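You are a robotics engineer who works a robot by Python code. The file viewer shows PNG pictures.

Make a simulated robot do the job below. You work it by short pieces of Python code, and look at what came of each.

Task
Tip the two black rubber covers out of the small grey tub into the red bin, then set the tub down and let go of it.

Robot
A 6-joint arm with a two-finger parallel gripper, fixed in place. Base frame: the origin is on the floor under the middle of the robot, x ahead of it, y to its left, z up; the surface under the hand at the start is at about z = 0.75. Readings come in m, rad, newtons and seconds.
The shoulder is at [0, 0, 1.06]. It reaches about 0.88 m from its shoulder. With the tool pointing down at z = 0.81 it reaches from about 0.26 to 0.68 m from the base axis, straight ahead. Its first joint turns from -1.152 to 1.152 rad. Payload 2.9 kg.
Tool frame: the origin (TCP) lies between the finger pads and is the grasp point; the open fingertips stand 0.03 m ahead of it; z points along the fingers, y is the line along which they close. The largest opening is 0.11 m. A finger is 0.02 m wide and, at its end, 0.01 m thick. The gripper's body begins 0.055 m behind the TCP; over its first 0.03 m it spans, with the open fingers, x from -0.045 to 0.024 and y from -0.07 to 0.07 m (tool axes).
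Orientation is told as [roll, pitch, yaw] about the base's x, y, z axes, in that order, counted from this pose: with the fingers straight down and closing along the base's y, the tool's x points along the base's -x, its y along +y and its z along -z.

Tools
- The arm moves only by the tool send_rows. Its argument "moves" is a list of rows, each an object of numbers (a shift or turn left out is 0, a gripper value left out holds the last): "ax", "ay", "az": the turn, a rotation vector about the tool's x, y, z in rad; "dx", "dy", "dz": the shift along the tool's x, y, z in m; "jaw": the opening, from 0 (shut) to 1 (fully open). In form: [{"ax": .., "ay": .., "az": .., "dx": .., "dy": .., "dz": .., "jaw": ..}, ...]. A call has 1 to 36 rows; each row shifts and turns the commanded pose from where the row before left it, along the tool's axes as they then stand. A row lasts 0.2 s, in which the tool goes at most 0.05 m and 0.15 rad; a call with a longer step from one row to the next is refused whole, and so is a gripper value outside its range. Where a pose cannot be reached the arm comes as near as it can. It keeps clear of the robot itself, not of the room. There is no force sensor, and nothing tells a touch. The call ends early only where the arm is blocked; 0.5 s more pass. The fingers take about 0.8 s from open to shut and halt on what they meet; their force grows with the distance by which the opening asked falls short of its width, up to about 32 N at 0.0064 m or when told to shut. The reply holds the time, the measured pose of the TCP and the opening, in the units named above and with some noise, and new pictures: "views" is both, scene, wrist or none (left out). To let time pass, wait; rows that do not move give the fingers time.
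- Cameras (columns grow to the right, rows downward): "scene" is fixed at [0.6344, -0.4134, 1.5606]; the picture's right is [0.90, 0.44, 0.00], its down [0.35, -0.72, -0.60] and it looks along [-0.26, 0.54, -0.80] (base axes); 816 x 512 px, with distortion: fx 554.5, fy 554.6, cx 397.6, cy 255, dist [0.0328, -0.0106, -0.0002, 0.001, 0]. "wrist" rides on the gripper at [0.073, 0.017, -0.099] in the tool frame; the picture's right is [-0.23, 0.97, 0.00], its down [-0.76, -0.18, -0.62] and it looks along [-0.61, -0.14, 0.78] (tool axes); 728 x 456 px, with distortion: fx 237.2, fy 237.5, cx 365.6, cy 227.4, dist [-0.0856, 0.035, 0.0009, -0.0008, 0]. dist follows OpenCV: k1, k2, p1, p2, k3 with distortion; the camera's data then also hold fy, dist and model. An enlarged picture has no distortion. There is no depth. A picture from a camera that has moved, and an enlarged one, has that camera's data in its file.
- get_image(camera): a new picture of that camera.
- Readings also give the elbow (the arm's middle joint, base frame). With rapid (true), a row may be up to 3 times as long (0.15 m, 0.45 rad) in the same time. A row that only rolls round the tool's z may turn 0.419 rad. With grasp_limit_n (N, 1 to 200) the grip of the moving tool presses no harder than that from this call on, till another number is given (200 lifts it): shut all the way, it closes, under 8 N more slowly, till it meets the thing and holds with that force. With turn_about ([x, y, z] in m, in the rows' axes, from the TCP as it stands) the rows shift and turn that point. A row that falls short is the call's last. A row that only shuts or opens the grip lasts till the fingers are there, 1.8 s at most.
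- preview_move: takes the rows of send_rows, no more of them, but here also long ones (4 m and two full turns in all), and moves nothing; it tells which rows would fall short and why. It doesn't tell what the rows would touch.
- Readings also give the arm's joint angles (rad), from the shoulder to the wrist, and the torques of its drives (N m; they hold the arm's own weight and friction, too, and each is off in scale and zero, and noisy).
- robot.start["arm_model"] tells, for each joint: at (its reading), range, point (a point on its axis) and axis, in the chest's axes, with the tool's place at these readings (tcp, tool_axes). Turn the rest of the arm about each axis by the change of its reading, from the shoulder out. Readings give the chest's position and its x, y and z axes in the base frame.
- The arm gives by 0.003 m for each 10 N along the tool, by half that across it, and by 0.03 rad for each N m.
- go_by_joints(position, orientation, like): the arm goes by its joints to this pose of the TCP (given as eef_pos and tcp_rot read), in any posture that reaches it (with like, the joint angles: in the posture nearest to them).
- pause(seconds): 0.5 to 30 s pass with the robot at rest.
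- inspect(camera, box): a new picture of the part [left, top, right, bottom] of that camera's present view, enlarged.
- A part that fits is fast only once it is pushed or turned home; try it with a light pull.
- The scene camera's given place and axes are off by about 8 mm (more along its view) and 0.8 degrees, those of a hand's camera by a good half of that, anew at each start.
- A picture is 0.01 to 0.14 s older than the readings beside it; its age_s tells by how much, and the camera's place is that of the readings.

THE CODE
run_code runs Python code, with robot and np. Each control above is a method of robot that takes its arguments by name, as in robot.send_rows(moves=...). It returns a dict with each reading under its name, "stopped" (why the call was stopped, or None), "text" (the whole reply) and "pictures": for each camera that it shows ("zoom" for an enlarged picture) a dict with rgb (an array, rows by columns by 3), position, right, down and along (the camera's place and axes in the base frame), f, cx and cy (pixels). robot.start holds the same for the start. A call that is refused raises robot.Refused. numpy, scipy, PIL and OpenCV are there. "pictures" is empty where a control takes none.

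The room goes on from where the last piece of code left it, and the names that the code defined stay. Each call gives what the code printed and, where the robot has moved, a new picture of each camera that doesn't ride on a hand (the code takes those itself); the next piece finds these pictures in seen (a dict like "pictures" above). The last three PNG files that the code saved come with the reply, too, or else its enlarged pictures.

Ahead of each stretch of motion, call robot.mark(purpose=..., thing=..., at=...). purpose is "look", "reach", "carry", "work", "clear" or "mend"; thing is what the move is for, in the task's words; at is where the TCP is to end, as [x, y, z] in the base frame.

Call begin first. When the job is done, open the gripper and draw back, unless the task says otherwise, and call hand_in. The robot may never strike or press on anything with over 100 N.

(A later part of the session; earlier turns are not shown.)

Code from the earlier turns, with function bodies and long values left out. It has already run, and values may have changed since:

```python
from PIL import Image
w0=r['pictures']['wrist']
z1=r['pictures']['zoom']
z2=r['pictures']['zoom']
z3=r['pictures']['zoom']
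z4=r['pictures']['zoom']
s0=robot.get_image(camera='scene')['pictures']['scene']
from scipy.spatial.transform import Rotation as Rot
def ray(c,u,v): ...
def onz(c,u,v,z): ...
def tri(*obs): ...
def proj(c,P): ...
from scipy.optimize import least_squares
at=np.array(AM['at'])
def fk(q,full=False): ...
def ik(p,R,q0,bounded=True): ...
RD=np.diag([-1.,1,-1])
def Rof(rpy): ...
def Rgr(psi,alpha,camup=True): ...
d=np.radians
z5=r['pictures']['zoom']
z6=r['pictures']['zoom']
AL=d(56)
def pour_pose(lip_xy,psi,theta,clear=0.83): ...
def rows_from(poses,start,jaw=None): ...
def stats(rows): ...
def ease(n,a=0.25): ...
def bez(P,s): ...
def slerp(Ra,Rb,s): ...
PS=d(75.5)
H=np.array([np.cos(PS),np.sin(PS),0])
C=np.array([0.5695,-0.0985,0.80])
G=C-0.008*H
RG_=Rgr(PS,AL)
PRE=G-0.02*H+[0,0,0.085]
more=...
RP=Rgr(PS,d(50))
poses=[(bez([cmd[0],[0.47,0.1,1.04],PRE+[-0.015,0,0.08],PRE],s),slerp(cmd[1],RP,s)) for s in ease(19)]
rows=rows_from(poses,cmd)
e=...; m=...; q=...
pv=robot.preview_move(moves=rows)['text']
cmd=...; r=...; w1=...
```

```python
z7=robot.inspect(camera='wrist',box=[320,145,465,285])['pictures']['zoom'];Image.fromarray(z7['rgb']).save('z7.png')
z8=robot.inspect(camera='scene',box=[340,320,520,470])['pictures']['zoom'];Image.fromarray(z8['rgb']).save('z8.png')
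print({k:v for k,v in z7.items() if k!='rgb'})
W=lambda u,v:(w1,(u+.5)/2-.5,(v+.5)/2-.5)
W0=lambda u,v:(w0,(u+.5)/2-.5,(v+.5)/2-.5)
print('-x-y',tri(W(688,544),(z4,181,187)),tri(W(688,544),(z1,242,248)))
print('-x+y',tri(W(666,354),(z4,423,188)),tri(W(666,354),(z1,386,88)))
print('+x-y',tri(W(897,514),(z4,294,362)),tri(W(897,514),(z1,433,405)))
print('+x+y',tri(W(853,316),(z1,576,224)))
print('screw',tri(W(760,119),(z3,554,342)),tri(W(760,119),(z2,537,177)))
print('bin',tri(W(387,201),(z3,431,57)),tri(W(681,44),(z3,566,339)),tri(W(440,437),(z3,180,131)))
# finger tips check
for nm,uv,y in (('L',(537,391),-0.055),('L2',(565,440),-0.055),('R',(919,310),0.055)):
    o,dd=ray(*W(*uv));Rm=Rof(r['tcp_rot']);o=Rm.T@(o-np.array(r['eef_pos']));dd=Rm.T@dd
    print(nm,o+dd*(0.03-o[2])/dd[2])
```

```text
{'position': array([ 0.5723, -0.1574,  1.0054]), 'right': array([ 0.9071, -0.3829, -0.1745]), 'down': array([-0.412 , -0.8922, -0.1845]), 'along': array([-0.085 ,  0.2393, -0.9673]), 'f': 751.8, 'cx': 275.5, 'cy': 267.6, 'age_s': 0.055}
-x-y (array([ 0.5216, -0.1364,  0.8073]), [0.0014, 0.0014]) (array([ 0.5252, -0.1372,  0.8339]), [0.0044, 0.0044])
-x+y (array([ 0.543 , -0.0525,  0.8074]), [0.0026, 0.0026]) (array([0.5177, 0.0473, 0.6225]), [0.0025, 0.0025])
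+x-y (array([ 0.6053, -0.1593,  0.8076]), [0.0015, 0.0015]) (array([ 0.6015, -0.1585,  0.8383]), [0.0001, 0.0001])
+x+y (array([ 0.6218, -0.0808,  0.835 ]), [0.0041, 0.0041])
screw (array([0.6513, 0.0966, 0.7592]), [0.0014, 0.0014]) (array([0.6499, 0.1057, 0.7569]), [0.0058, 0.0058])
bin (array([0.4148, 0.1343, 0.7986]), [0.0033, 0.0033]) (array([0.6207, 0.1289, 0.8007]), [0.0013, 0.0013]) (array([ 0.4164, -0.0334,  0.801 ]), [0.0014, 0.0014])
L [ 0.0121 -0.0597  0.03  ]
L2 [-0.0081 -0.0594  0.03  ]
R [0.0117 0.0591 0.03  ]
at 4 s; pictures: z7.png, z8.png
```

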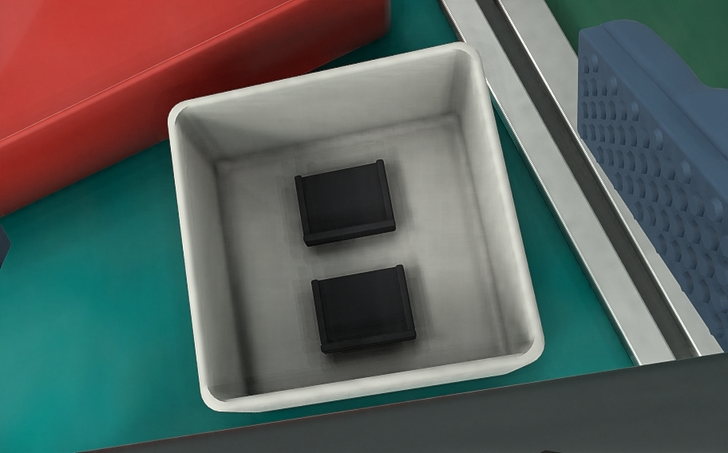

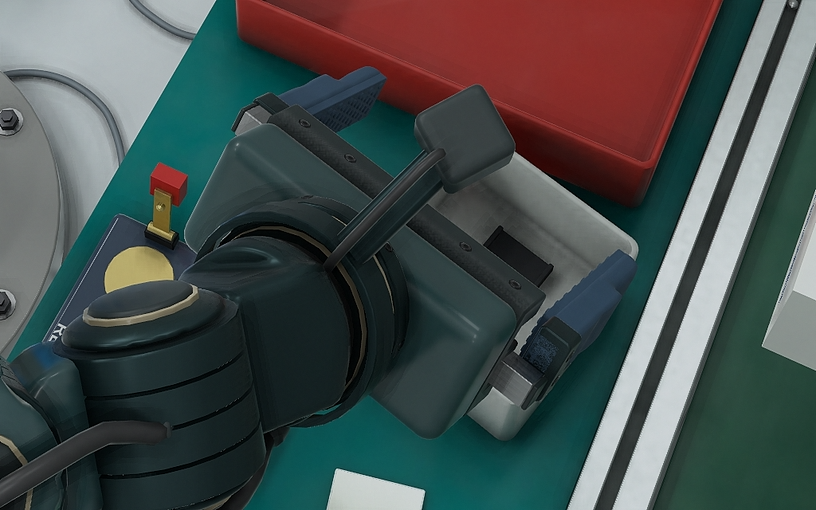

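```python
Rt0=RD;Rt1=Rof(r['tcp_rot'])
def adj(c,kind,x):
    c=dict(c)
    if kind=='s': dp=x[0:3];dR=Rot.from_rotvec(x[3:6]).as_matrix()
    else:
        Rt=Rt0 if kind=='w0' else Rt1
        dp=Rt@x[6:9];dR=Rot.from_rotvec(Rt@x[9:12]).as_matrix()
    c['position']=np.array(c['position'])+dp
    for k in('right','down','along'):c[k]=dR@np.array(c[k])
    return c
S=lambda u,v:(s0,(u+.5)/2-.5,(v+.5)/2-.5)
obs={
'A':[('s',z1,242,248),('w0',z4,181,187),('w1',z7,210,407)],
'B':[('s',z1,386,88),('w0',z4,423,188),('w1',z7,173,108)],
'Cc':[('s',z1,433,405),('w0',z4,294,362),('w1',z7,540,355)],
'D':[('s',z1,574,224),('w1',z7,471,46)],
'Ab':[('s',z1,240,304),('w0',z4,267,112)],
'screw':[('s',z6,325,221),('w0',z3,554,342),('w1',)+W(760,119)],
'b1':[('s',z2,251,171),('w0',z3,180,131),('w1',)+W(440,437)],
'b2':[('s',z2,327,41),('w0',z3,431,57),('w1',)+W(387,201)],
'b3':[('s',z2,523,112),('w0',z3,566,339),('w1',)+W(681,44)],
'b4':[('s',z2,463,264),('w1',)+W(800,262)],
'p1':[('s',z2,292,461),('w0',z4,120,222)],
'p2':[('s',z2,340,473),('w0',z4,203,286)],
'cov1':[('s',z1,415,203),('w1',z7,298,177)],
'cov2':[('s',z1,475,248),('w1',z7,380,160)],
'coin':[('s',)+S(1018,464),('w0',)+W0(680,367),('w1',)+W(533,23)],
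'coin2':[('s',)+S(1058,380),('w0',)+W0(804,341)],
'tabcorner':[('s',)+S(1000,209),('w0',)+W0(1126,64)],
'plug1':[('s',)+S(724,152),('w1',)+W(297,193)],
'plug2':[('s',)+S(809,178),('w1',)+W(355,162)],
'crate':[('s',)+S(637,263),('w1',)+W(269,285)],
'bolt':[('s',)+S(626,710),('w0',)+W0(530,22)],
}
names=list(obs)
P0=np.array([tri(*[o[1:] for o in obs[n]])[0] for n in names])
for i,n in enumerate(names):
    if n in('D','b4'):P0[i]=onz(*obs[n][0][1:],0.805)
    if n[:3]=='cov':P0[i]=onz(*obs[n][0][1:],0.77)
# fingertip centres seen by the scene camera
tips=[(np.array([0.4238,0.3051,1.0769])+RD@[0,-0.06,0.03],(z5,272,432)),(np.array([0.4238,0.3051,1.0769])+RD@[0,0.06,0.03],(z5,418,212)),
      (np.array(r['eef_pos'])+Rt1@[0.01,-0.061,0.028],(z8,374,68)),(np.array(r['eef_pos'])+Rt1@[0.01,0.061,0.028],(z8,624,252))]
def res(x):
    P=x[12:].reshape(-1,3);out=[x[0:3]/0.007,x[3:6]/d(0.6),x[6:9]/0.0035,x[9:12]/d(0.35)]
    for n,p in zip(names,P):
        for k,c,u,v in obs[n]:
            o,dd=ray(adj(c,k,x),u,v);w=p-o
            out.append(np.cross(w,dd)/(0.001+0.001*np.linalg.norm(w)))
    for p,(c,u,v) in tips:
        o,dd=ray(adj(c,'s',x),u,v);out.append(np.cross(p-o,dd)/0.003)
    g=lambda n:P[names.index(n)]
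    out.append([(g(a)[2]-g(b)[2])/0.001 for a,b in(('A','B'),('A','Cc'),('A','D'),('b1','b2'),('b1','b3'),('b1','b4'),('Ab','p1'),('Ab','p2'),('cov1','cov2'))])
    return np.concatenate(out)
sol=least_squares(res,np.r_[np.zeros(12),P0.ravel()],loss='soft_l1')
X=sol.x;print(X[:12],sol.cost)
PP=dict(zip(names,X[12:].reshape(-1,3)))
for n in names:print(n,PP[n])
ctr=np.mean([PP[n] for n in('A','B','Cc','D')],0);hv=PP['B']-PP['A']+PP['D']-PP['Cc'];xv=PP['Cc']-PP['A']+PP['D']-PP['B']
print(ctr,np.degrees(np.arctan2(hv[1],hv[0])),np.degrees(np.arctan2(xv[1],xv[0]))+90,np.linalg.norm(hv)/2,np.linalg.norm(xv)/2)
```

```text
[-0.002  -0.0077  0.0012 -0.0062 -0.0122 -0.0045 -0.0077  0.0015  0.0017
  0.0006  0.0117 -0.0044] 21.046424154113502
A [ 0.526  -0.1375  0.8021]
B [ 0.547  -0.054   0.8018]
Cc [ 0.609  -0.1586  0.8021]
D [ 0.6299 -0.0755  0.8021]
Ab [ 0.5261 -0.138   0.7538]
screw [0.6546 0.0987 0.7531]
b1 [ 0.4205 -0.036   0.795 ]
b2 [0.4186 0.1326 0.7943]
b3 [0.6231 0.1316 0.7953]
b4 [ 0.6227 -0.0359  0.795 ]
p1 [ 0.558  -0.2351  0.7538]
p2 [ 0.5954 -0.227   0.7539]
cov1 [ 0.5718 -0.0741  0.7596]
cov2 [ 0.5989 -0.0807  0.7596]
coin [0.5453 0.2294 0.7835]
coin2 [0.5454 0.344  0.782 ]
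tabcorner [0.3994 0.6033 0.7451]
plug1 [-0.3741  1.3302  0.0998]
plug2 [-0.1793  1.3402  0.0925]
crate [-0.1692  0.6812  0.383 ]
bolt [0.1954 0.0544 0.2734]
[ 0.578  -0.1064  0.802 ] 75.85661957762393 75.60211518561074 0.08590804848352414 0.08566765263130834
at 4 s; pictures: none, as the robot has not moved
```

```python
z9=robot.inspect(camera='wrist',box=[225,180,305,245])['pictures']['zoom'];Image.fromarray(z9['rgb']).save('z9.png')
def tipx(x):
    o_=[]
    for uv in ((537,391),(565,440),(919,310)):
        c,u,v=W(*uv);o,dd=ray(adj(c,'w1',x),u,v);o=Rt1.T@(o-np.array(r['eef_pos']));dd=Rt1.T@dd
        o_.append(o+dd*(0.029-o[2])/dd[2])
    return np.array(o_)
print(tipx(X))
def res2(x):
    t=tipx(x)
    return np.r_[res(x),(t[0,0]+t[1,0])/2/0.001,(t[0,1]+t[2,1])/2/0.001,(t[2,1]-t[0,1]-0.114)/0.003]
sol=least_squares(res2,X,loss='soft_l1');X=sol.x;print(X[:12],sol.cost);print(tipx(X))
PP=dict(zip(names,X[12:].reshape(-1,3)))
for n in names[:12]:print(n,PP[n])
ctr=np.mean([PP[n] for n in('A','B','Cc','D')],0);hv=PP['B']-PP['A']+PP['D']-PP['Cc'];xv=PP['Cc']-PP['A']+PP['D']-PP['B']
print(ctr,np.degrees(np.arctan2(hv[1],hv[0])),np.degrees(np.arctan2(xv[1],xv[0]))+90,np.linalg.norm(hv)/2,np.linalg.norm(xv)/2)
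```

```text
[[ 0.0071 -0.056   0.029 ]
 [-0.0124 -0.0555  0.029 ]
 [ 0.0074  0.0597  0.029 ]]
[-0.0018 -0.0045 -0.0003 -0.0074 -0.0109 -0.0037 -0.0054 -0.0003  0.0027
 -0.0007  0.0074 -0.0059] 22.18589513890028
[[ 0.0091 -0.0571  0.029 ]
 [-0.0103 -0.0566  0.029 ]
 [ 0.0095  0.058   0.029 ]]
A [ 0.5251 -0.1359  0.8033]
B [ 0.5461 -0.0529  0.8031]
Cc [ 0.608  -0.1571  0.8034]
D [ 0.6288 -0.0741  0.8033]
Ab [ 0.5254 -0.1367  0.7549]
screw [0.6533 0.0987 0.7546]
b1 [ 0.4201 -0.035   0.7962]
b2 [0.4184 0.1324 0.7954]
b3 [0.6218 0.1314 0.7964]
b4 [ 0.6216 -0.0347  0.7961]
p1 [ 0.5573 -0.2335  0.755 ]
p2 [ 0.5946 -0.2254  0.7551]
[ 0.577  -0.105   0.8033] 75.84368504748626 75.64285865333575 0.08557985754927441 0.08547515305665795
at 4 s; pictures: z9.png
```

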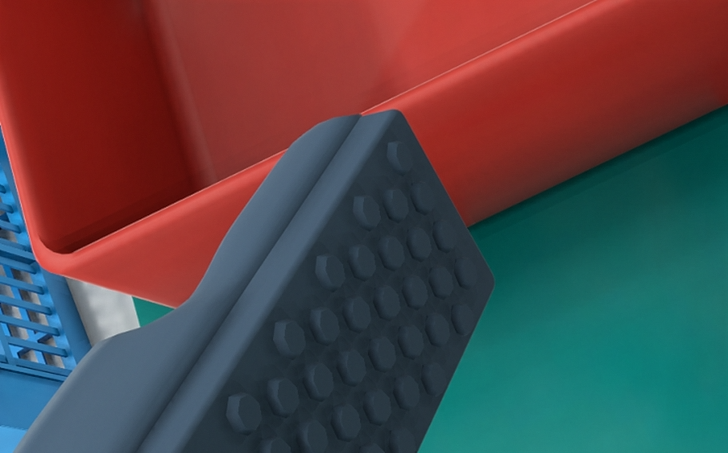

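```python
AL=d(57);PS=d(75.7);H=np.array([np.cos(PS),np.sin(PS),0])
C=np.array([0.577,-0.105,0.791]);G=C-0.008*H;RG_=Rgr(PS,AL)
poses=[(bez([cmd[0],G-0.008*H+[0,0,0.045],G],s),slerp(cmd[1],RG_,s)) for s in ease(7,0.35)]
rows=rows_from(poses,cmd);print(stats(rows))
q=np.array(r['joint angles'])
for p,R in poses:
    q,e=ik(p,R,q);print(p,q.round(2),round(e,4))
pv=robot.preview_move(moves=rows)['text'];print(pv)
if 'every row' in pv:
    robot.mark(purpose='reach',thing='small grey tub',at=[float(x) for x in G])
    r2=robot.send_rows(moves=rows);print(r2['text']);cmd=poses[-1]
    w2=robot.get_image(camera='wrist')['pictures']['wrist']
    Image.fromarray(w2['rgb']).resize((1456,912),Image.LANCZOS).save('w2.png')
    z=robot.inspect(camera='scene',box=[340,320,520,470])['pictures']['zoom'];Image.fromarray(z['rgb']).save('zs.png')
    print(Rot.from_matrix(Rof(r2['tcp_rot'])@cmd[1].T).as_rotvec(),np.array(r2['eef_pos'])-cmd[0])
```

```text
(7, np.float64(0.021110701283632072), np.float64(0.026382904220281146))
[ 0.5634 -0.1252  0.8807] [ 0.58  1.26  0.    0.96 -1.32  0.72  2.29] 0.0
[ 0.5659 -0.1237  0.8679] [ 0.58  1.3   0.    0.92 -1.34  0.71  2.29] 0.0
[ 0.5694 -0.1212  0.8472] [ 0.58  1.37  0.    0.85 -1.36  0.69  2.31] 0.0
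[ 0.5722 -0.1184  0.8269] [ 0.58  1.44  0.    0.77 -1.39  0.67  2.33] 0.0
[ 0.5741 -0.1154  0.807 ] [ 0.58  1.53  0.    0.66 -1.43  0.66  2.37] 0.0
[ 0.5748 -0.1134  0.795 ] [ 0.58  1.59  0.    0.58 -1.47  0.65  2.41] 0.0001
[ 0.575  -0.1128  0.791 ] [ 0.58  1.6   0.    0.57 -1.47  0.65  2.41] 0.0006
every row is in reach
time: 6.0
eef_pos: [0.5744, -0.1129, 0.7911]
tcp_rot: [0.001, 0.994, -1.82]
width: 0.1098
joint angles: [0.579, 1.602, 0.0, 0.559, -1.471, 0.648, 2.419]
joint torques: [-0.95, -16.67, 1.63, -3.85, -0.86, -0.83, 0.08]
elbow: [0.3067, -0.2018, 1.0194]
joints allow a turn about the tool's z of: [0.524, -5.411]
chest position: [-0.0005, -0.0003, 1.0601]
chest axes: [[1.0, 0.0, 0.0], [0.0, 1.0, 0.0], [0.0, 0.0, 1.0]]
[-0.0009 -0.0003 -0.0005] [-0.0006 -0.0001  0.0001]
at 6 s; pictures: scene, w2.png, zs.png
```

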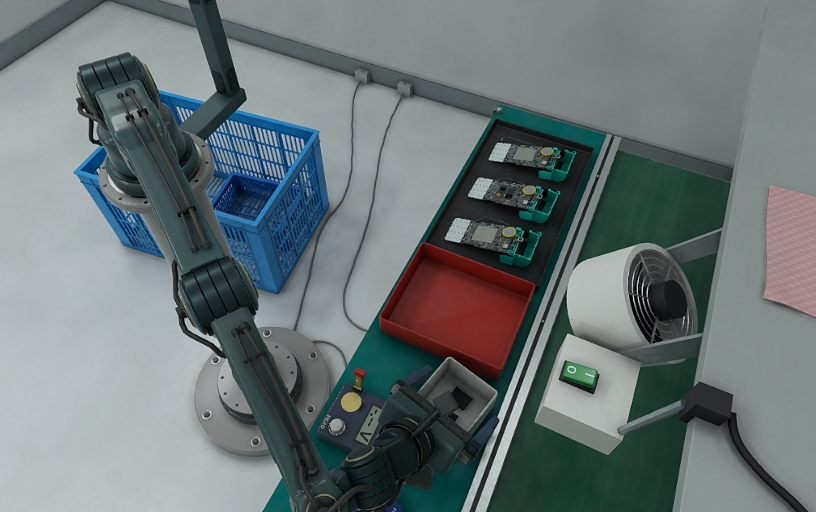

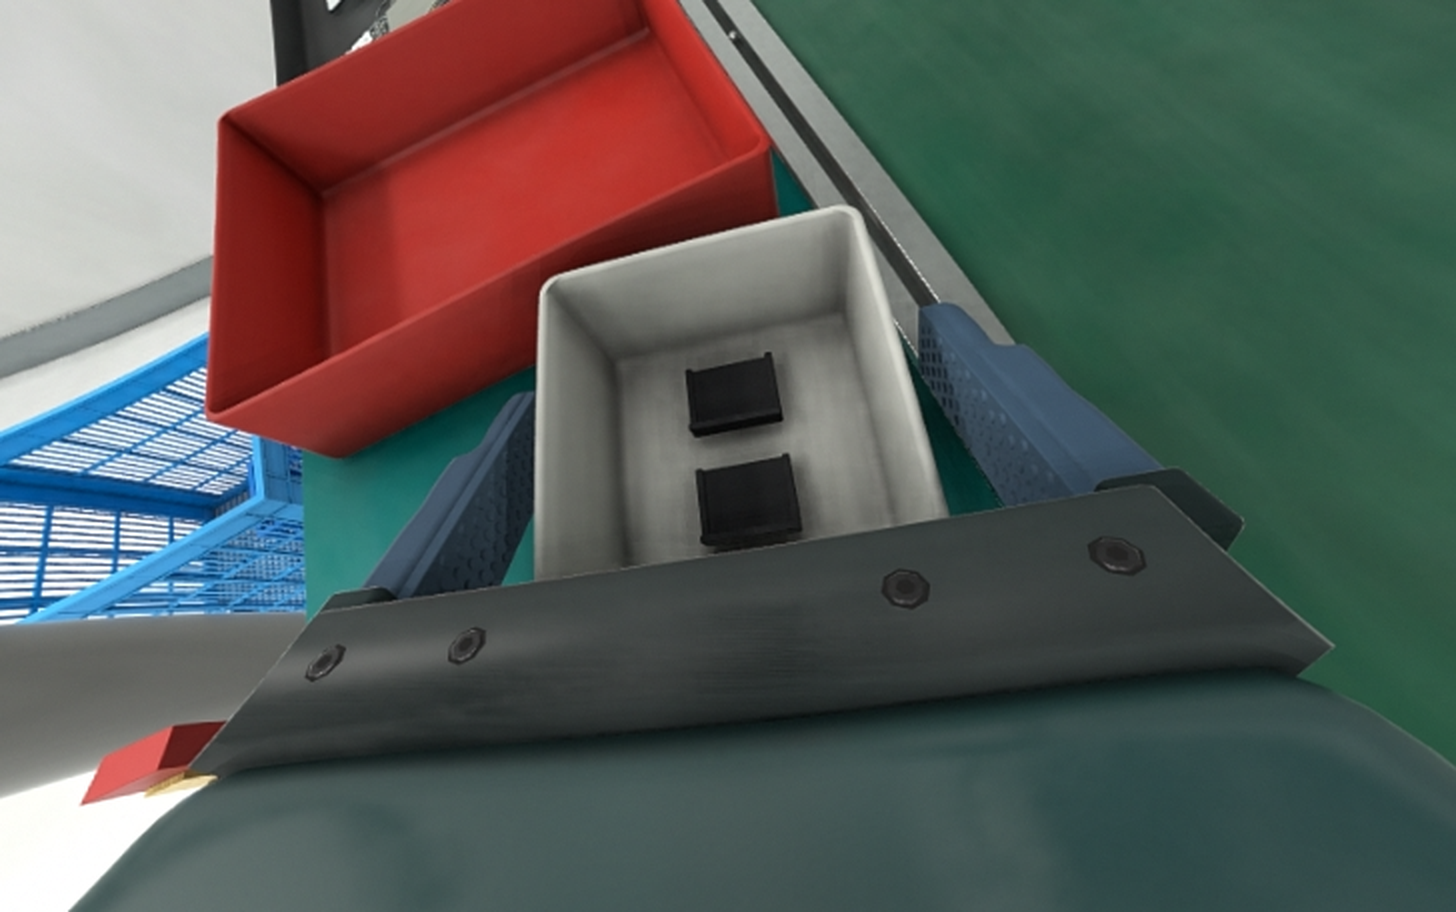

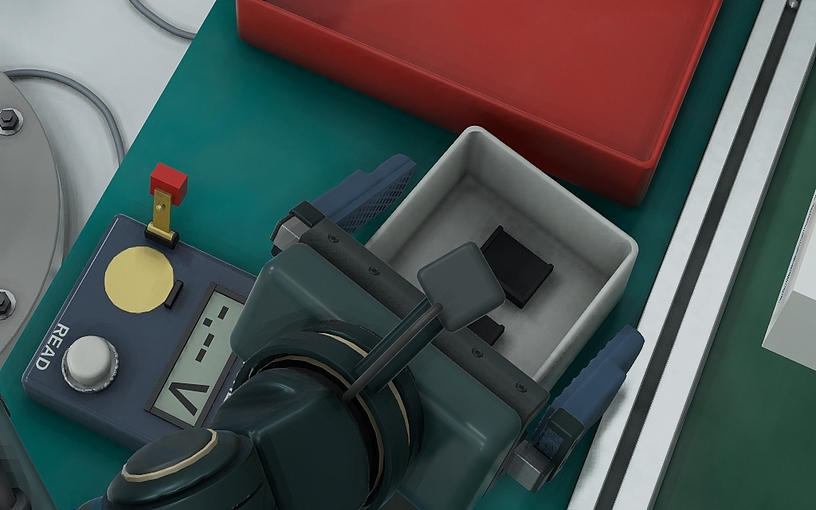

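```python
robot.mark(purpose='reach',thing='small grey tub',at=[float(x) for x in G])
r3=robot.send_rows(moves=[{'jaw':0.0}],grasp_limit_n=15);print(r3['text'])
w3=robot.get_image(camera='wrist')['pictures']['wrist']
Image.fromarray(w3['rgb']).resize((1456,912),Image.LANCZOS).save('w3.png')
z=robot.inspect(camera='scene',box=[340,320,520,470])['pictures']['zoom'];Image.fromarray(z['rgb']).save('zs.png')
q=np.array(r3['joint angles'])
for dz in (0,0.02,0.04,0.06,0.08,0.1):
    print(dz,[ik(G+[0,0,dz],Rgr(PS,AL-d(t)),q,False)[0][4].round(3) for t in (0,2,5)])
```

```text
time: 7.9
eef_pos: [0.5744, -0.1129, 0.7912]
tcp_rot: [0.002, 0.994, -1.818]
width: 0.0897
joint angles: [0.579, 1.6, 0.0, 0.56, -1.471, 0.648, 2.419]
joint torques: [-0.72, -15.98, 1.47, -4.15, -0.98, -0.82, 0.15]
elbow: [0.3067, -0.2018, 1.0194]
joints allow a turn about the tool's z of: [0.524, -5.411]
chest position: [-0.0005, -0.0003, 1.0601]
chest axes: [[1.0, 0.0, 0.0], [0.0, 1.0, 0.0], [0.0, 0.0, 1.0]]
0 [np.float64(-1.484), np.float64(-1.409), np.float64(-1.314)]
0.02 [np.float64(-1.463), np.float64(-1.403), np.float64(-1.318)]
0.04 [np.float64(-1.46), np.float64(-1.406), np.float64(-1.327)]
0.06 [np.float64(-1.466), np.float64(-1.416), np.float64(-1.341)]
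0.08 [np.float64(-1.478), np.float64(-1.431), np.float64(-1.361)]
0.1 [np.float64(-1.495), np.float64(-1.451), np.float64(-1.385)]
at 8 s; pictures: scene, w3.png, zs.png
```

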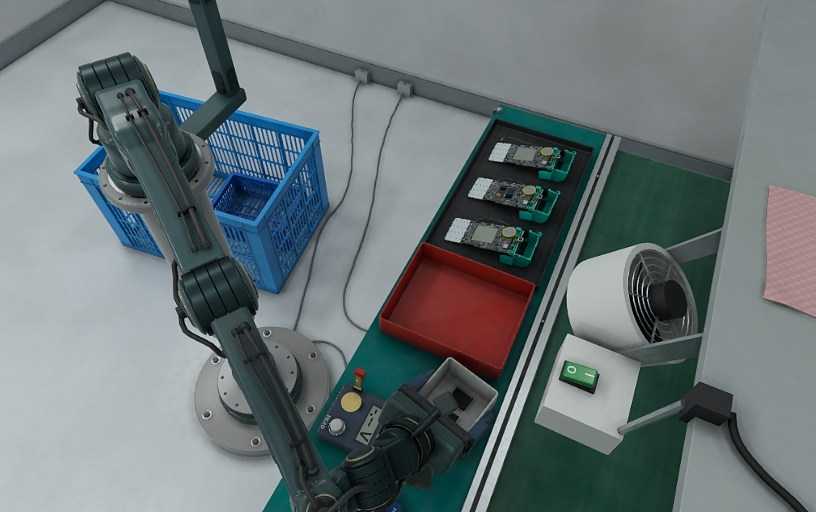

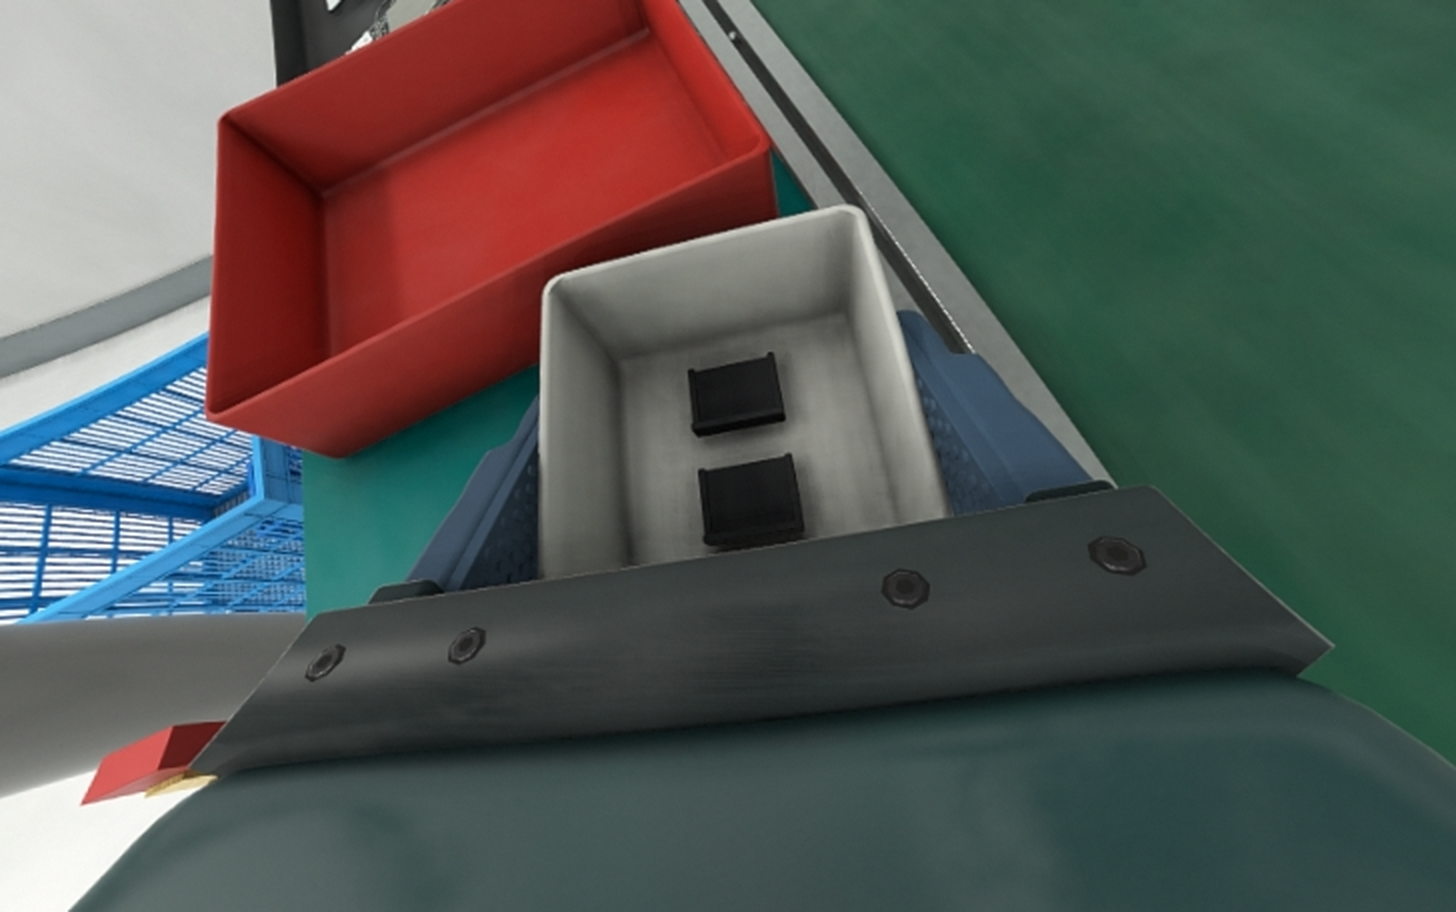

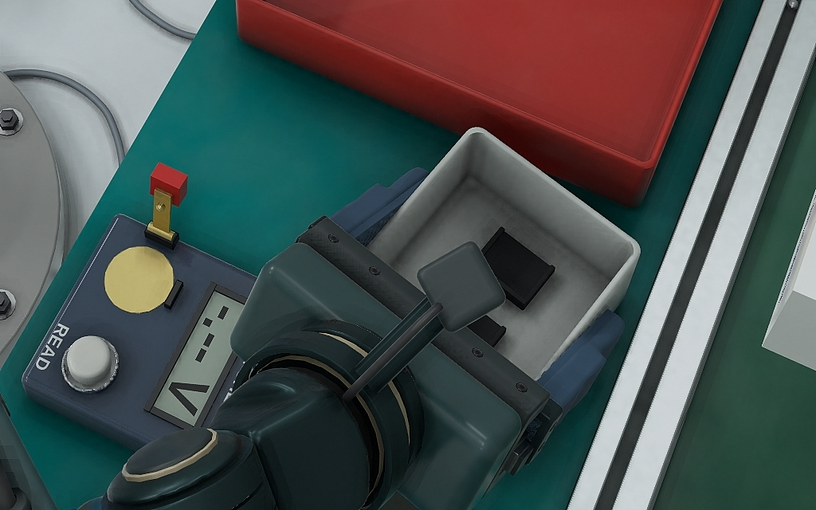

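```python
from scipy.interpolate import PchipInterpolator as PI
def tub_t(h,u,l): return h*np.array([np.cos(AL),0,np.sin(AL)])+u*np.array([np.sin(AL),0,-np.cos(AL)])+np.array([0,l,0])
TUB=np.array([tub_t(h,u,l) for h in(-0.037,0.053) for u in(-0.037,0.012) for l in(-0.045,0.045)])
LIP=tub_t(0.053,0.012,0);CAM=np.array([0.078,0.018,-0.106])
def info(p,R): return 'tubmin %.3f cam %.3f lip %s'%((p+TUB@R.T)[:,2].min(),(p+R@CAM)[2]-0.028,p+R@LIP)
def spline(keys,n,a=0.25,wl=0.3):
    K=np.array(keys,float)
    seg=[max(np.linalg.norm(B[:3]-A[:3]),wl*np.hypot(d(B[3]-A[3]),d(B[4]-A[4]))) for A,B in zip(K[:-1],K[1:])]
    t=np.r_[0,np.cumsum(seg)];f=PI(t/t[-1],K)
    return [(k[:3],Rgr(d(k[3]),AL-d(k[4]))) for k in f(ease(n,a))]
def tipkey(ps,th,z,lip=(0.54,0.038)):
    l=Rgr(d(ps),AL-d(th))@LIP
    return [lip[0]-l[0],lip[1]-l[1],z,ps,th]
def check(poses,q):
    for p,R in poses:
        q,e=ik(p,R,q);print(p,q.round(2),round(e,4),info(p,R))
    return q
OV=tipkey(108,25,0.875)
ck=[[*G,75.7,0],[G[0],G[1],0.825,75.7,1],[0.573,-0.106,0.862,77,4],[0.565,-0.06,0.877,90,12],OV]
cposes=spline(ck,13,0.3);crows=rows_from(cposes,cmd);print(stats(crows))
q=check(cposes,np.array(r3['joint angles']))
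tk=[OV,tipkey(126,60,0.878),tipkey(136,90,0.872),tipkey(140,110,0.872),tipkey(140,125,0.885),tipkey(140,135,0.903),tipkey(140,141,0.915)]
tposes=spline(tk,20);print(stats(rows_from(tposes,cposes[-1])))
q=check(tposes,q)
pv=robot.preview_move(moves=rows_from(cposes+tposes,cmd))['text'];print(pv)
```

```text
(13, np.float64(0.02977948574379136), np.float64(0.11157848081112202))
[ 0.575  -0.1128  0.7948] [ 0.58  1.59  0.    0.58 -1.47  0.65  2.41] 0.0004 tubmin 0.758 cam 0.890 lip [ 0.5881 -0.0614  0.8068]
[ 0.575  -0.1128  0.8062] [ 0.58  1.55  0.    0.63 -1.46  0.65  2.4 ] 0.0 tubmin 0.769 cam 0.902 lip [ 0.5881 -0.0613  0.8179]
[ 0.575  -0.1128  0.825 ] [ 0.57  1.48  0.    0.71 -1.43  0.65  2.37] 0.0 tubmin 0.787 cam 0.921 lip [ 0.5882 -0.0612  0.836 ]
[ 0.5738 -0.1089  0.8545] [ 0.56  1.37  0.    0.82 -1.4   0.68  2.35] 0.0 tubmin 0.815 cam 0.952 lip [ 0.5864 -0.0568  0.8637]
[ 0.5715 -0.0987  0.8677] [ 0.54  1.32  0.    0.88 -1.36  0.72  2.32] 0.0 tubmin 0.826 cam 0.967 lip [ 0.582  -0.0458  0.8744]
[ 0.5683 -0.0801  0.8743] [ 0.49  1.29  0.    0.88 -1.37  0.79  2.3 ] 0.0 tubmin 0.830 cam 0.975 lip [ 0.5741 -0.0262  0.8782]
[ 0.5653 -0.0615  0.877 ] [ 0.45  1.28  0.    0.87 -1.37  0.85  2.29] 0.0 tubmin 0.830 cam 0.979 lip [ 0.5657 -0.0071  0.878 ]
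[ 0.5628 -0.0476  0.877 ] [ 0.41  1.26  0.    0.88 -1.34  0.91  2.24] 0.0 tubmin 0.828 cam 0.980 lip [0.5588 0.0066 0.875 ]
[ 0.5605 -0.0347  0.8768] [ 0.37  1.24  0.    0.9  -1.29  0.97  2.17] 0.0 tubmin 0.825 cam 0.980 lip [0.5522 0.0188 0.8718]
[ 0.5586 -0.0242  0.8763] [ 0.33  1.21  0.    0.94 -1.22  1.01  2.09] 0.0 tubmin 0.823 cam 0.980 lip [0.5466 0.0283 0.8685]
[ 0.5573 -0.0174  0.8757] [ 0.3   1.19  0.    0.97 -1.16  1.04  2.01] 0.0 tubmin 0.821 cam 0.979 lip [0.5428 0.034  0.8658]
[ 0.5566 -0.0137  0.8752] [ 0.29  1.17  0.    0.99 -1.11  1.05  1.95] 0.0 tubmin 0.820 cam 0.978 lip [0.5407 0.0371 0.8641]
[ 0.5564 -0.0125  0.875 ] [ 0.28  1.17  0.    0.99 -1.1   1.05  1.93] 0.0 tubmin 0.819 cam 0.978 lip [0.54   0.038  0.8635]
(20, np.float64(0.012019897388069403), np.float64(0.1434164984325955))
[ 0.5567 -0.0121  0.8752] [ 0.28  1.16  0.    1.   -1.07  1.06  1.91] 0.0 tubmin 0.819 cam 0.978 lip [0.54   0.0381 0.863 ]
[ 0.5576 -0.011   0.8757] [ 0.26  1.14  0.    1.03 -0.99  1.07  1.83] 0.0 tubmin 0.818 cam 0.978 lip [0.5399 0.0384 0.8616]
[ 0.5588 -0.0091  0.8764] [ 0.23  1.1   0.    1.08 -0.85  1.08  1.7 ] 0.0 tubmin 0.817 cam 0.978 lip [0.5397 0.0387 0.859 ]
[ 0.5601 -0.0064  0.8771] [ 0.18  1.05  0.    1.15 -0.64  1.07  1.51] 0.0 tubmin 0.816 cam 0.976 lip [0.5393 0.0389 0.8553]
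[ 0.5611 -0.0026  0.8776] [ 0.12  0.99  0.    1.23 -0.4   1.03  1.29] 0.0 tubmin 0.814 cam 0.972 lip [0.5389 0.0389 0.8504]
[0.5616 0.0019 0.8779] [ 0.05  0.94  0.    1.31 -0.17  0.95  1.1 ] 0.0 tubmin 0.814 cam 0.964 lip [0.5389 0.0386 0.8449]
[0.5617 0.0066 0.878 ] [-0.02  0.9   0.    1.39  0.01  0.84  0.97] 0.0 tubmin 0.813 cam 0.955 lip [0.5396 0.0382 0.8397]
[0.561  0.0116 0.8775] [-0.08  0.88  0.    1.47  0.16  0.72  0.88] 0.0 tubmin 0.814 cam 0.943 lip [0.5406 0.0378 0.8345]
[0.5582 0.0172 0.8756] [-0.14  0.85  0.    1.55  0.27  0.57  0.83] 0.0 tubmin 0.814 cam 0.928 lip [0.5405 0.0377 0.8285]
[0.5541 0.023  0.8734] [-0.21  0.84  0.    1.64  0.38  0.41  0.82] 0.0 tubmin 0.815 cam 0.911 lip [0.54   0.0379 0.8231]
[0.5495 0.0286 0.872 ] [-0.27  0.84  0.    1.72  0.48  0.25  0.84] 0.0 tubmin 0.818 cam 0.894 lip [0.5399 0.038  0.8194]
[0.5447 0.0338 0.872 ] [-0.33  0.85  0.    1.79  0.59  0.1   0.89] 0.0 tubmin 0.818 cam 0.877 lip [0.5402 0.0379 0.818 ]
[0.5389 0.0389 0.872 ] [-0.4   0.88  0.    1.86  0.72 -0.04  0.96] 0.0 tubmin 0.818 cam 0.858 lip [0.54   0.0379 0.8177]
[0.533  0.0439 0.8725] [-0.46  0.93  0.    1.89  0.87 -0.14  1.08] 0.0 tubmin 0.819 cam 0.840 lip [0.54  0.038 0.819]
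[0.5273 0.0487 0.8797] [-0.52  0.99  0.    1.91  1.03 -0.19  1.19] 0.0 tubmin 0.828 cam 0.829 lip [0.54   0.038  0.8279]
[0.5223 0.0529 0.8894] [-0.57  1.04  0.    1.91  1.18 -0.22  1.29] 0.0 tubmin 0.840 cam 0.822 lip [0.54   0.038  0.8402]
[0.5186 0.0559 0.9004] [-0.6   1.08  0.    1.91  1.29 -0.23  1.35] 0.0 tubmin 0.854 cam 0.821 lip [0.54   0.038  0.8538]
[0.5161 0.058  0.9083] [-0.62  1.11  0.    1.91  1.37 -0.23  1.4 ] 0.0 tubmin 0.864 cam 0.820 lip [0.54   0.038  0.8638]
[0.5147 0.0592 0.9133] [-0.63  1.12  0.    1.9   1.42 -0.23  1.42] 0.0 tubmin 0.870 cam 0.820 lip [0.54   0.038  0.8702]
[0.5142 0.0596 0.915 ] [-0.63  1.13  0.    1.9   1.44 -0.23  1.43] 0.0 tubmin 0.872 cam 0.821 lip [0.54   0.038  0.8723]
every row is in reach
at 8 s; pictures: scene
```

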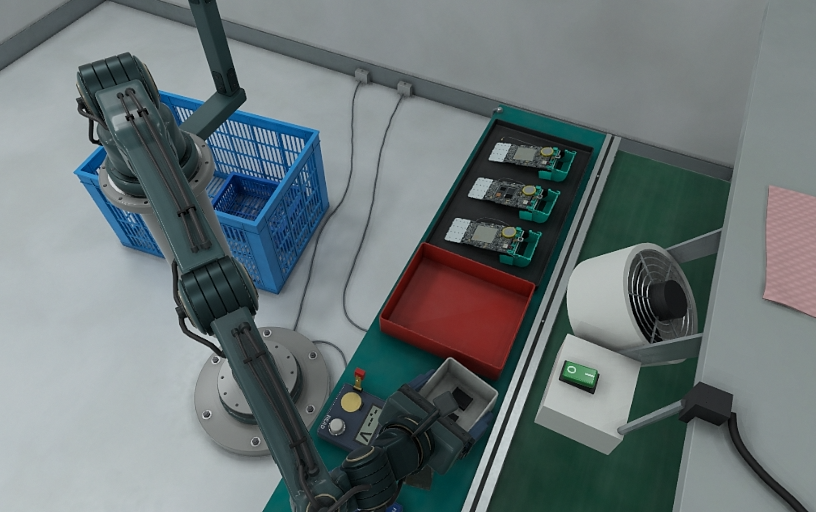

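```python
OV=tipkey(100,25,0.875)
ck=[[*G,75.7,0],[G[0],G[1],0.825,75.7,1],[0.573,-0.106,0.862,77,4],[0.562,-0.06,0.877,87,12],OV]
cposes=spline(ck,12,0.3);crows=rows_from(cposes,cmd);print(stats(crows))
tk=[OV,tipkey(122,60,0.878),tipkey(135,90,0.872),tipkey(140,110,0.872),tipkey(140,125,0.885),tipkey(140,135,0.903),tipkey(140,141,0.915)]
q=np.array(r3['joint angles']);mx=0
for p,R in cposes+spline(tk,20):
    q,e=ik(p,R,q);mx=max(mx,fk(q,True)[2][3:,0].max())
print('wrist max x',mx,[onz(adj(z6,'s',X),*uv,1.05) for uv in((369,180),(371,244),(309,404))])
pv=robot.preview_move(moves=crows)['text'];print(pv)
if 'every row' in pv:
    robot.mark(purpose='carry',thing='small grey tub',at=[float(x) for x in OV[:3]])
    r4=robot.send_rows(moves=crows);print(r4['text']);cmd=cposes[-1]
    w4=robot.get_image(camera='wrist')['pictures']['wrist']
    Image.fromarray(w4['rgb']).resize((1456,912),Image.LANCZOS).save('w4.png')
    print(Rot.from_matrix(Rof(r4['tcp_rot'])@cmd[1].T).as_rotvec(),np.array(r4['eef_pos'])-cmd[0])
```

```text
(12, np.float64(0.030087491206190663), np.float64(0.10098571574843988))
wrist max x 0.5773746930442508 [array([ 0.6613, -0.0526,  1.05  ]), array([ 0.6741, -0.0936,  1.05  ]), array([ 0.6708, -0.1976,  1.05  ])]
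every row is in reach
time: 10.7
eef_pos: [0.5487, -0.0145, 0.8727]
tcp_rot: [-0.001, 0.56, -1.399]
width: 0.0587
joint angles: [0.291, 1.079, 0.0, 1.19, -0.92, 0.93, 1.848]
joint torques: [-0.27, -14.52, 1.76, -4.43, -0.79, -0.19, 0.14]
elbow: [0.32, -0.0992, 1.2093]
joints allow a turn about the tool's z of: [1.047, -4.712]
chest position: [-0.0005, -0.0003, 1.0601]
chest axes: [[1.0, 0.0, 0.0], [0.0, 1.0, 0.0], [0.0, 0.0, 1.0]]
[ 0.0013  0.0011 -0.0022] [-0.0005 -0.0002 -0.0023]
at 11 s; pictures: scene, w4.png
```

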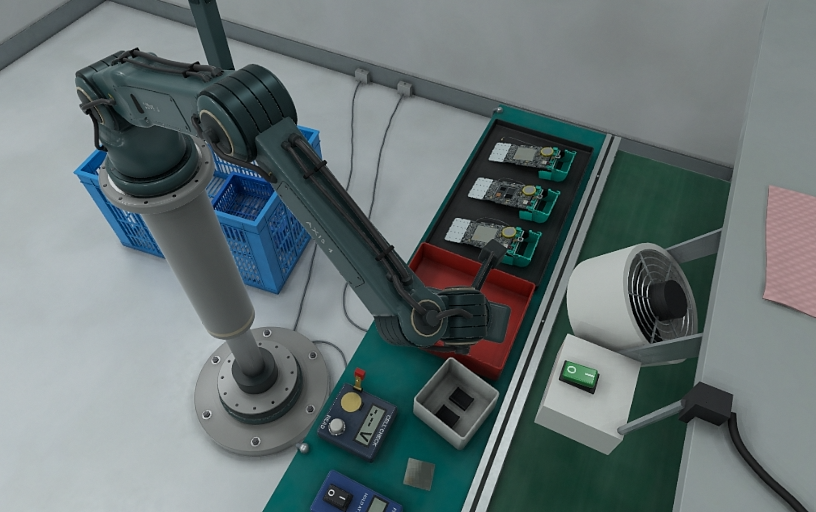

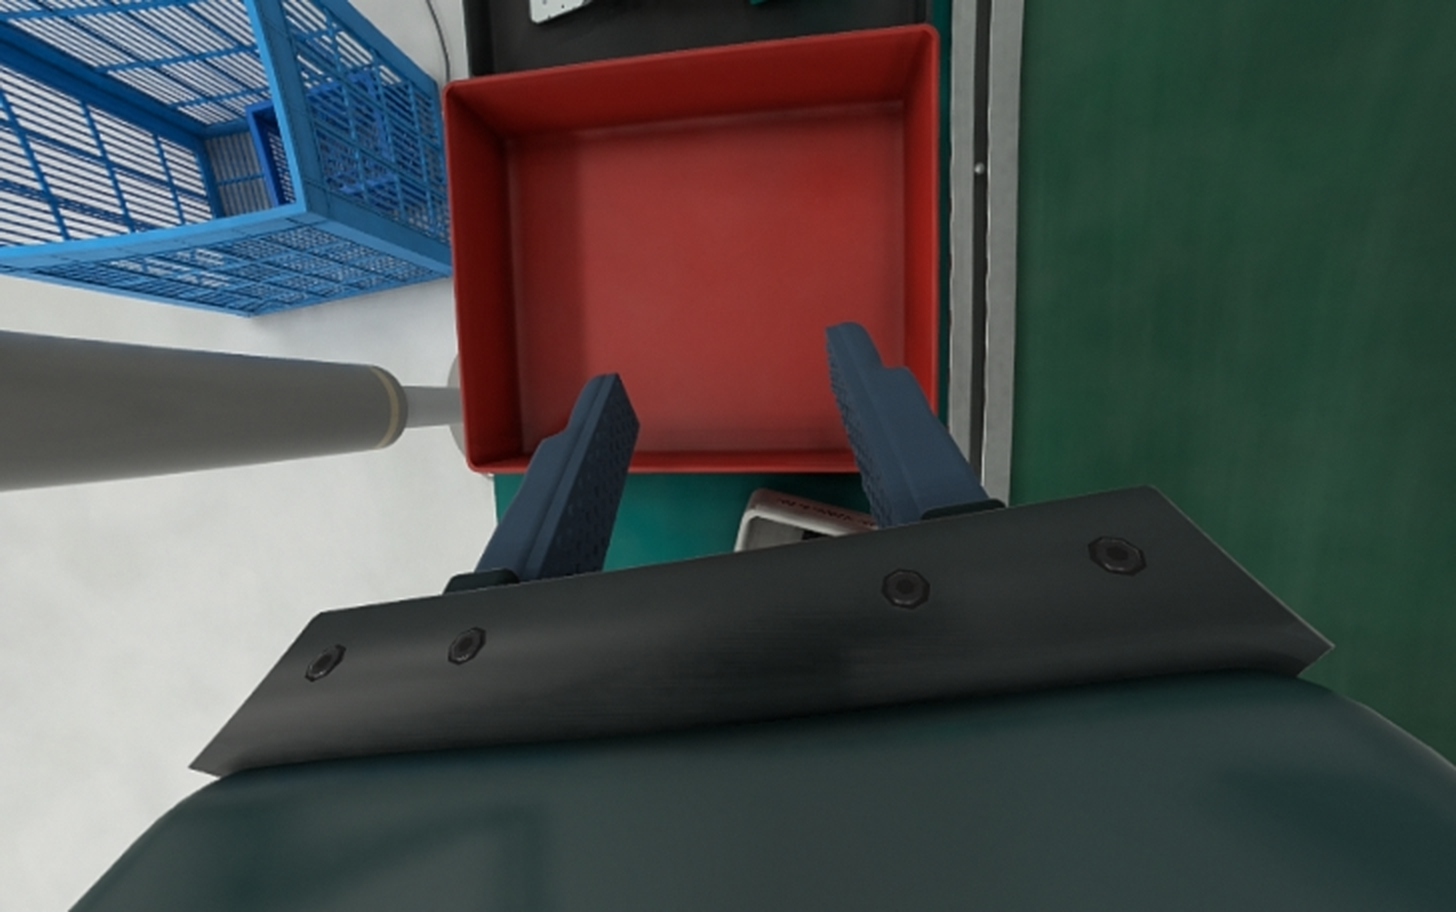

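```python
import time
for i in range(3):
    g=robot.get_image(camera='wrist');print(g['text'][:300]);print({k:v for k,v in g.items() if k in('time','width')})
print(r3['stopped'],r4['stopped'])
Image.fromarray(g['pictures']['wrist']['rgb']).save('w5.png')
z10=robot.inspect(camera='scene',box=[390,335,520,465])['pictures']['zoom'];Image.fromarray(z10['rgb']).save('z10.png')
z11=robot.inspect(camera='wrist',box=[355,230,455,290])['pictures']['zoom'];Image.fromarray(z11['rgb']).save('z11.png')
print(r3['joint torques'],r2['joint torques'])
```

```text
taken
{}
taken
{}
taken
{}
None None
[-0.72, -15.98, 1.47, -4.15, -0.98, -0.82, 0.15] [-0.95, -16.67, 1.63, -3.85, -0.86, -0.83, 0.08]
at 13 s; pictures: w5.png, z10.png, z11.png
```

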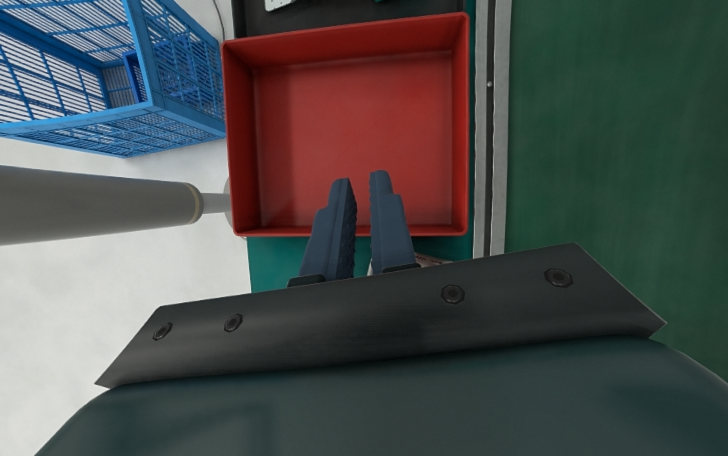

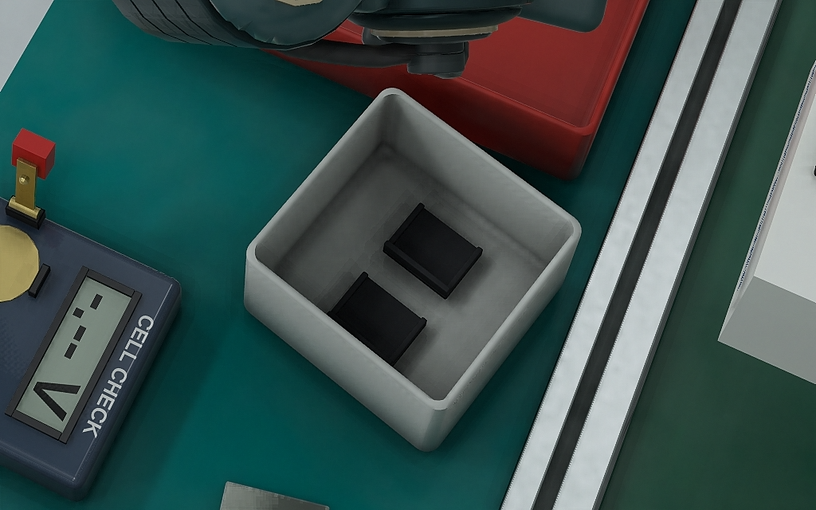

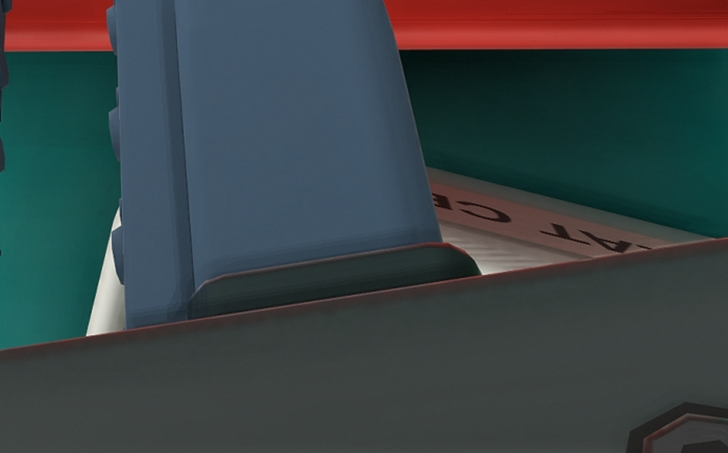

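```python
def adjw(c,Rt):
    c=dict(c);dR=Rot.from_rotvec(Rt@X[9:12]).as_matrix();c['position']=np.array(c['position'])+Rt@X[6:9]
    for k in('right','down','along'):c[k]=dR@np.array(c[k])
    return c
a1=adjw(w1,Rt1);a2=adjw(w2,Rof(r2['tcp_rot']));a3=adjw(w3,Rof(r3['tcp_rot']))
hf=lambda u,v:((u+.5)/2-.5,(v+.5)/2-.5)
print(tri((a1,*hf(666,354)),(a2,*hf(544,284))),tri((a1,*hf(853,316)),(a2,*hf(854,208))))
Rt=Rof(r3['tcp_rot']);p3=np.array(r3['eef_pos'])
for uv in((541,320),(539,450),(538,570),(875,255),(912,385),(945,510)):
    print(uv,Rt.T@(onz(a3,*hf(*uv),0.803)-p3))
aS=adj(z10,'s',X);aS1=adj(z1,'s',X)
n=np.mean([onz(aS,*p,0.803) for p in[(248,250),(392,90),(438,407),(579,226)]],0)
o=np.mean([onz(aS1,*p,0.803) for p in[(242,248),(386,88),(433,405),(574,224)]],0)
print(n,o,n-o)
Image.fromarray(w3['rgb'][90:300,190:570]).resize((1520,840),Image.LANCZOS).save('w3c.png')
```

```text
(array([ 0.5446, -0.0509,  0.8002]), [0.0009, 0.0009]) (array([ 0.6298, -0.0726,  0.8002]), [0.0, 0.0])
(541, 320) [ 0.0304 -0.0435  0.025 ]
(539, 450) [ 0.0098 -0.0431 -0.0067]
(538, 570) [-0.0059 -0.043  -0.0307]
(875, 255) [0.0285 0.0447 0.0222]
(912, 385) [ 0.009   0.0445 -0.0078]
(945, 510) [-0.0061  0.0443 -0.031 ]
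[ 0.5789 -0.1043  0.803 ] [ 0.5768 -0.1045  0.803 ] [ 0.0021  0.0002 -0.    ]
at 13 s; pictures: w3c.png
```

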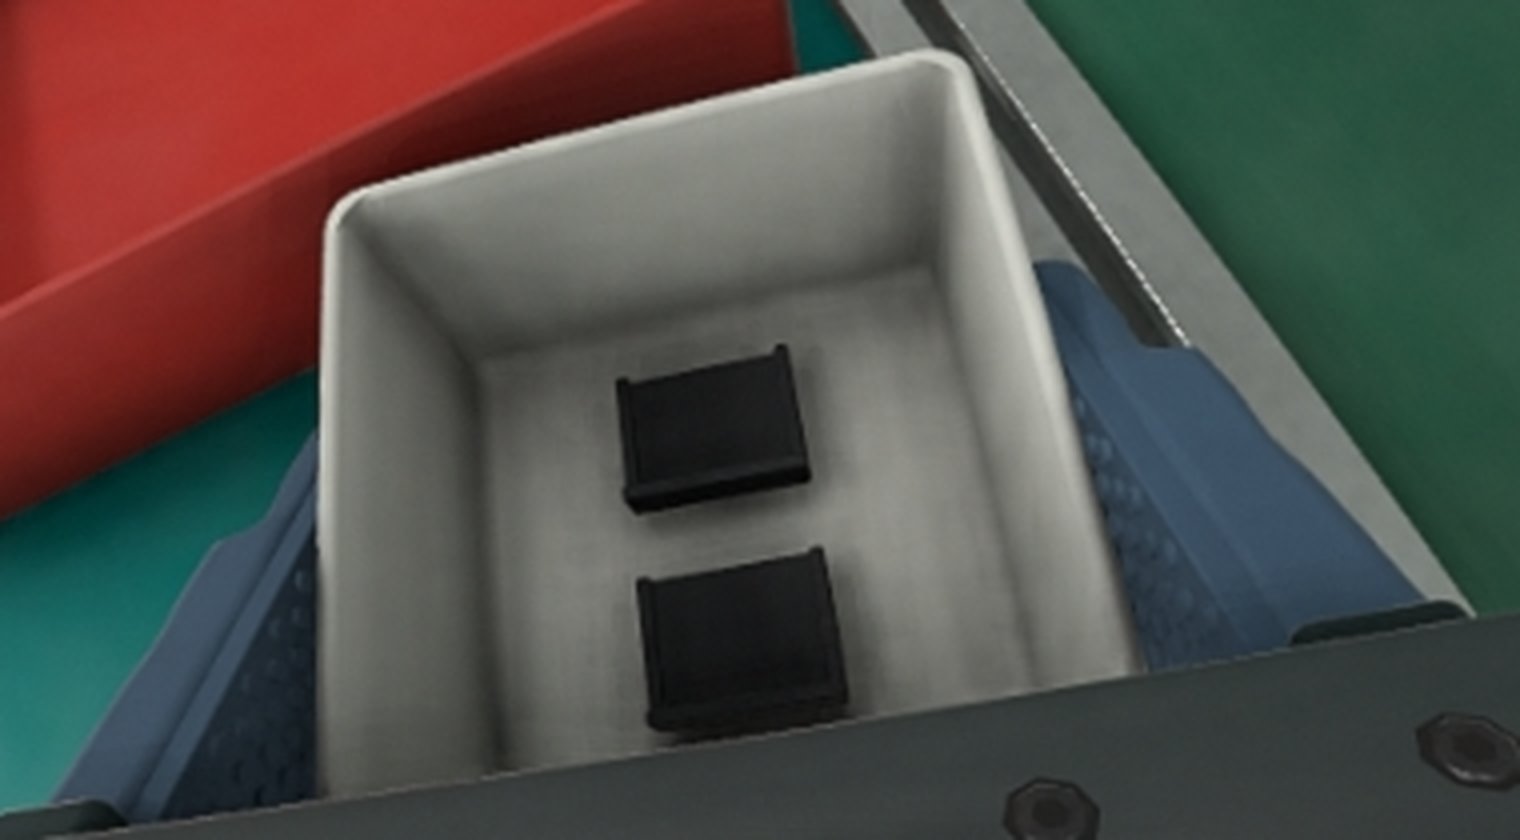

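```python
ALold=AL;AL=d(56.5)
C=np.array([0.5785,-0.1043,0.789]);G=C-0.008*H
k0=list(OV);k0[4]=25-0.5
bk=[k0,[0.563,-0.065,0.875,86,11],[0.575,-0.107,0.858,76.5,3],[G[0],G[1],0.823,75.7,0.7],[*G,75.7,0]]
bposes=spline(bk,13,0.3);brows=rows_from(bposes,cmd,jaw=[1.0]+[None]*12);print(stats(brows))
q=np.array(r4['joint angles'])
for p,R in bposes:
    q,e=ik(p,R,q);print(p,q[4].round(3),round(e,4))
pv=robot.preview_move(moves=brows)['text'];print(pv)
if 'every row' in pv:
    robot.mark(purpose='mend',thing='small grey tub',at=[float(x) for x in G])
    r5=robot.send_rows(moves=brows[:6],grasp_limit_n=200) if False else None
```

```text
(13, np.float64(0.025776234654145077), np.float64(0.10014559819873232))
[ 0.5496 -0.0157  0.875 ] -0.935 0.0
[ 0.5507 -0.0199  0.875 ] -0.975 0.0
[ 0.5527 -0.0274  0.875 ] -1.038 0.0
[ 0.5558 -0.0388  0.875 ] -1.12 0.0
[ 0.5595 -0.0524  0.875 ] -1.2 0.0
[ 0.5636 -0.067   0.8749] -1.269 0.0
[ 0.569  -0.0863  0.8709] -1.325 0.0
[ 0.574  -0.1036  0.8621] -1.37 0.0
[ 0.576  -0.1102  0.8447] -1.41 0.0
[ 0.5765 -0.1121  0.819 ] -1.436 0.0
[ 0.5765 -0.1121  0.8024] -1.456 0.0
[ 0.5765 -0.1121  0.7923] -1.466 0.0002
[ 0.5765 -0.1121  0.789 ] -1.466 0.0004
every row is in reach
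at 13 s; pictures: scene
```

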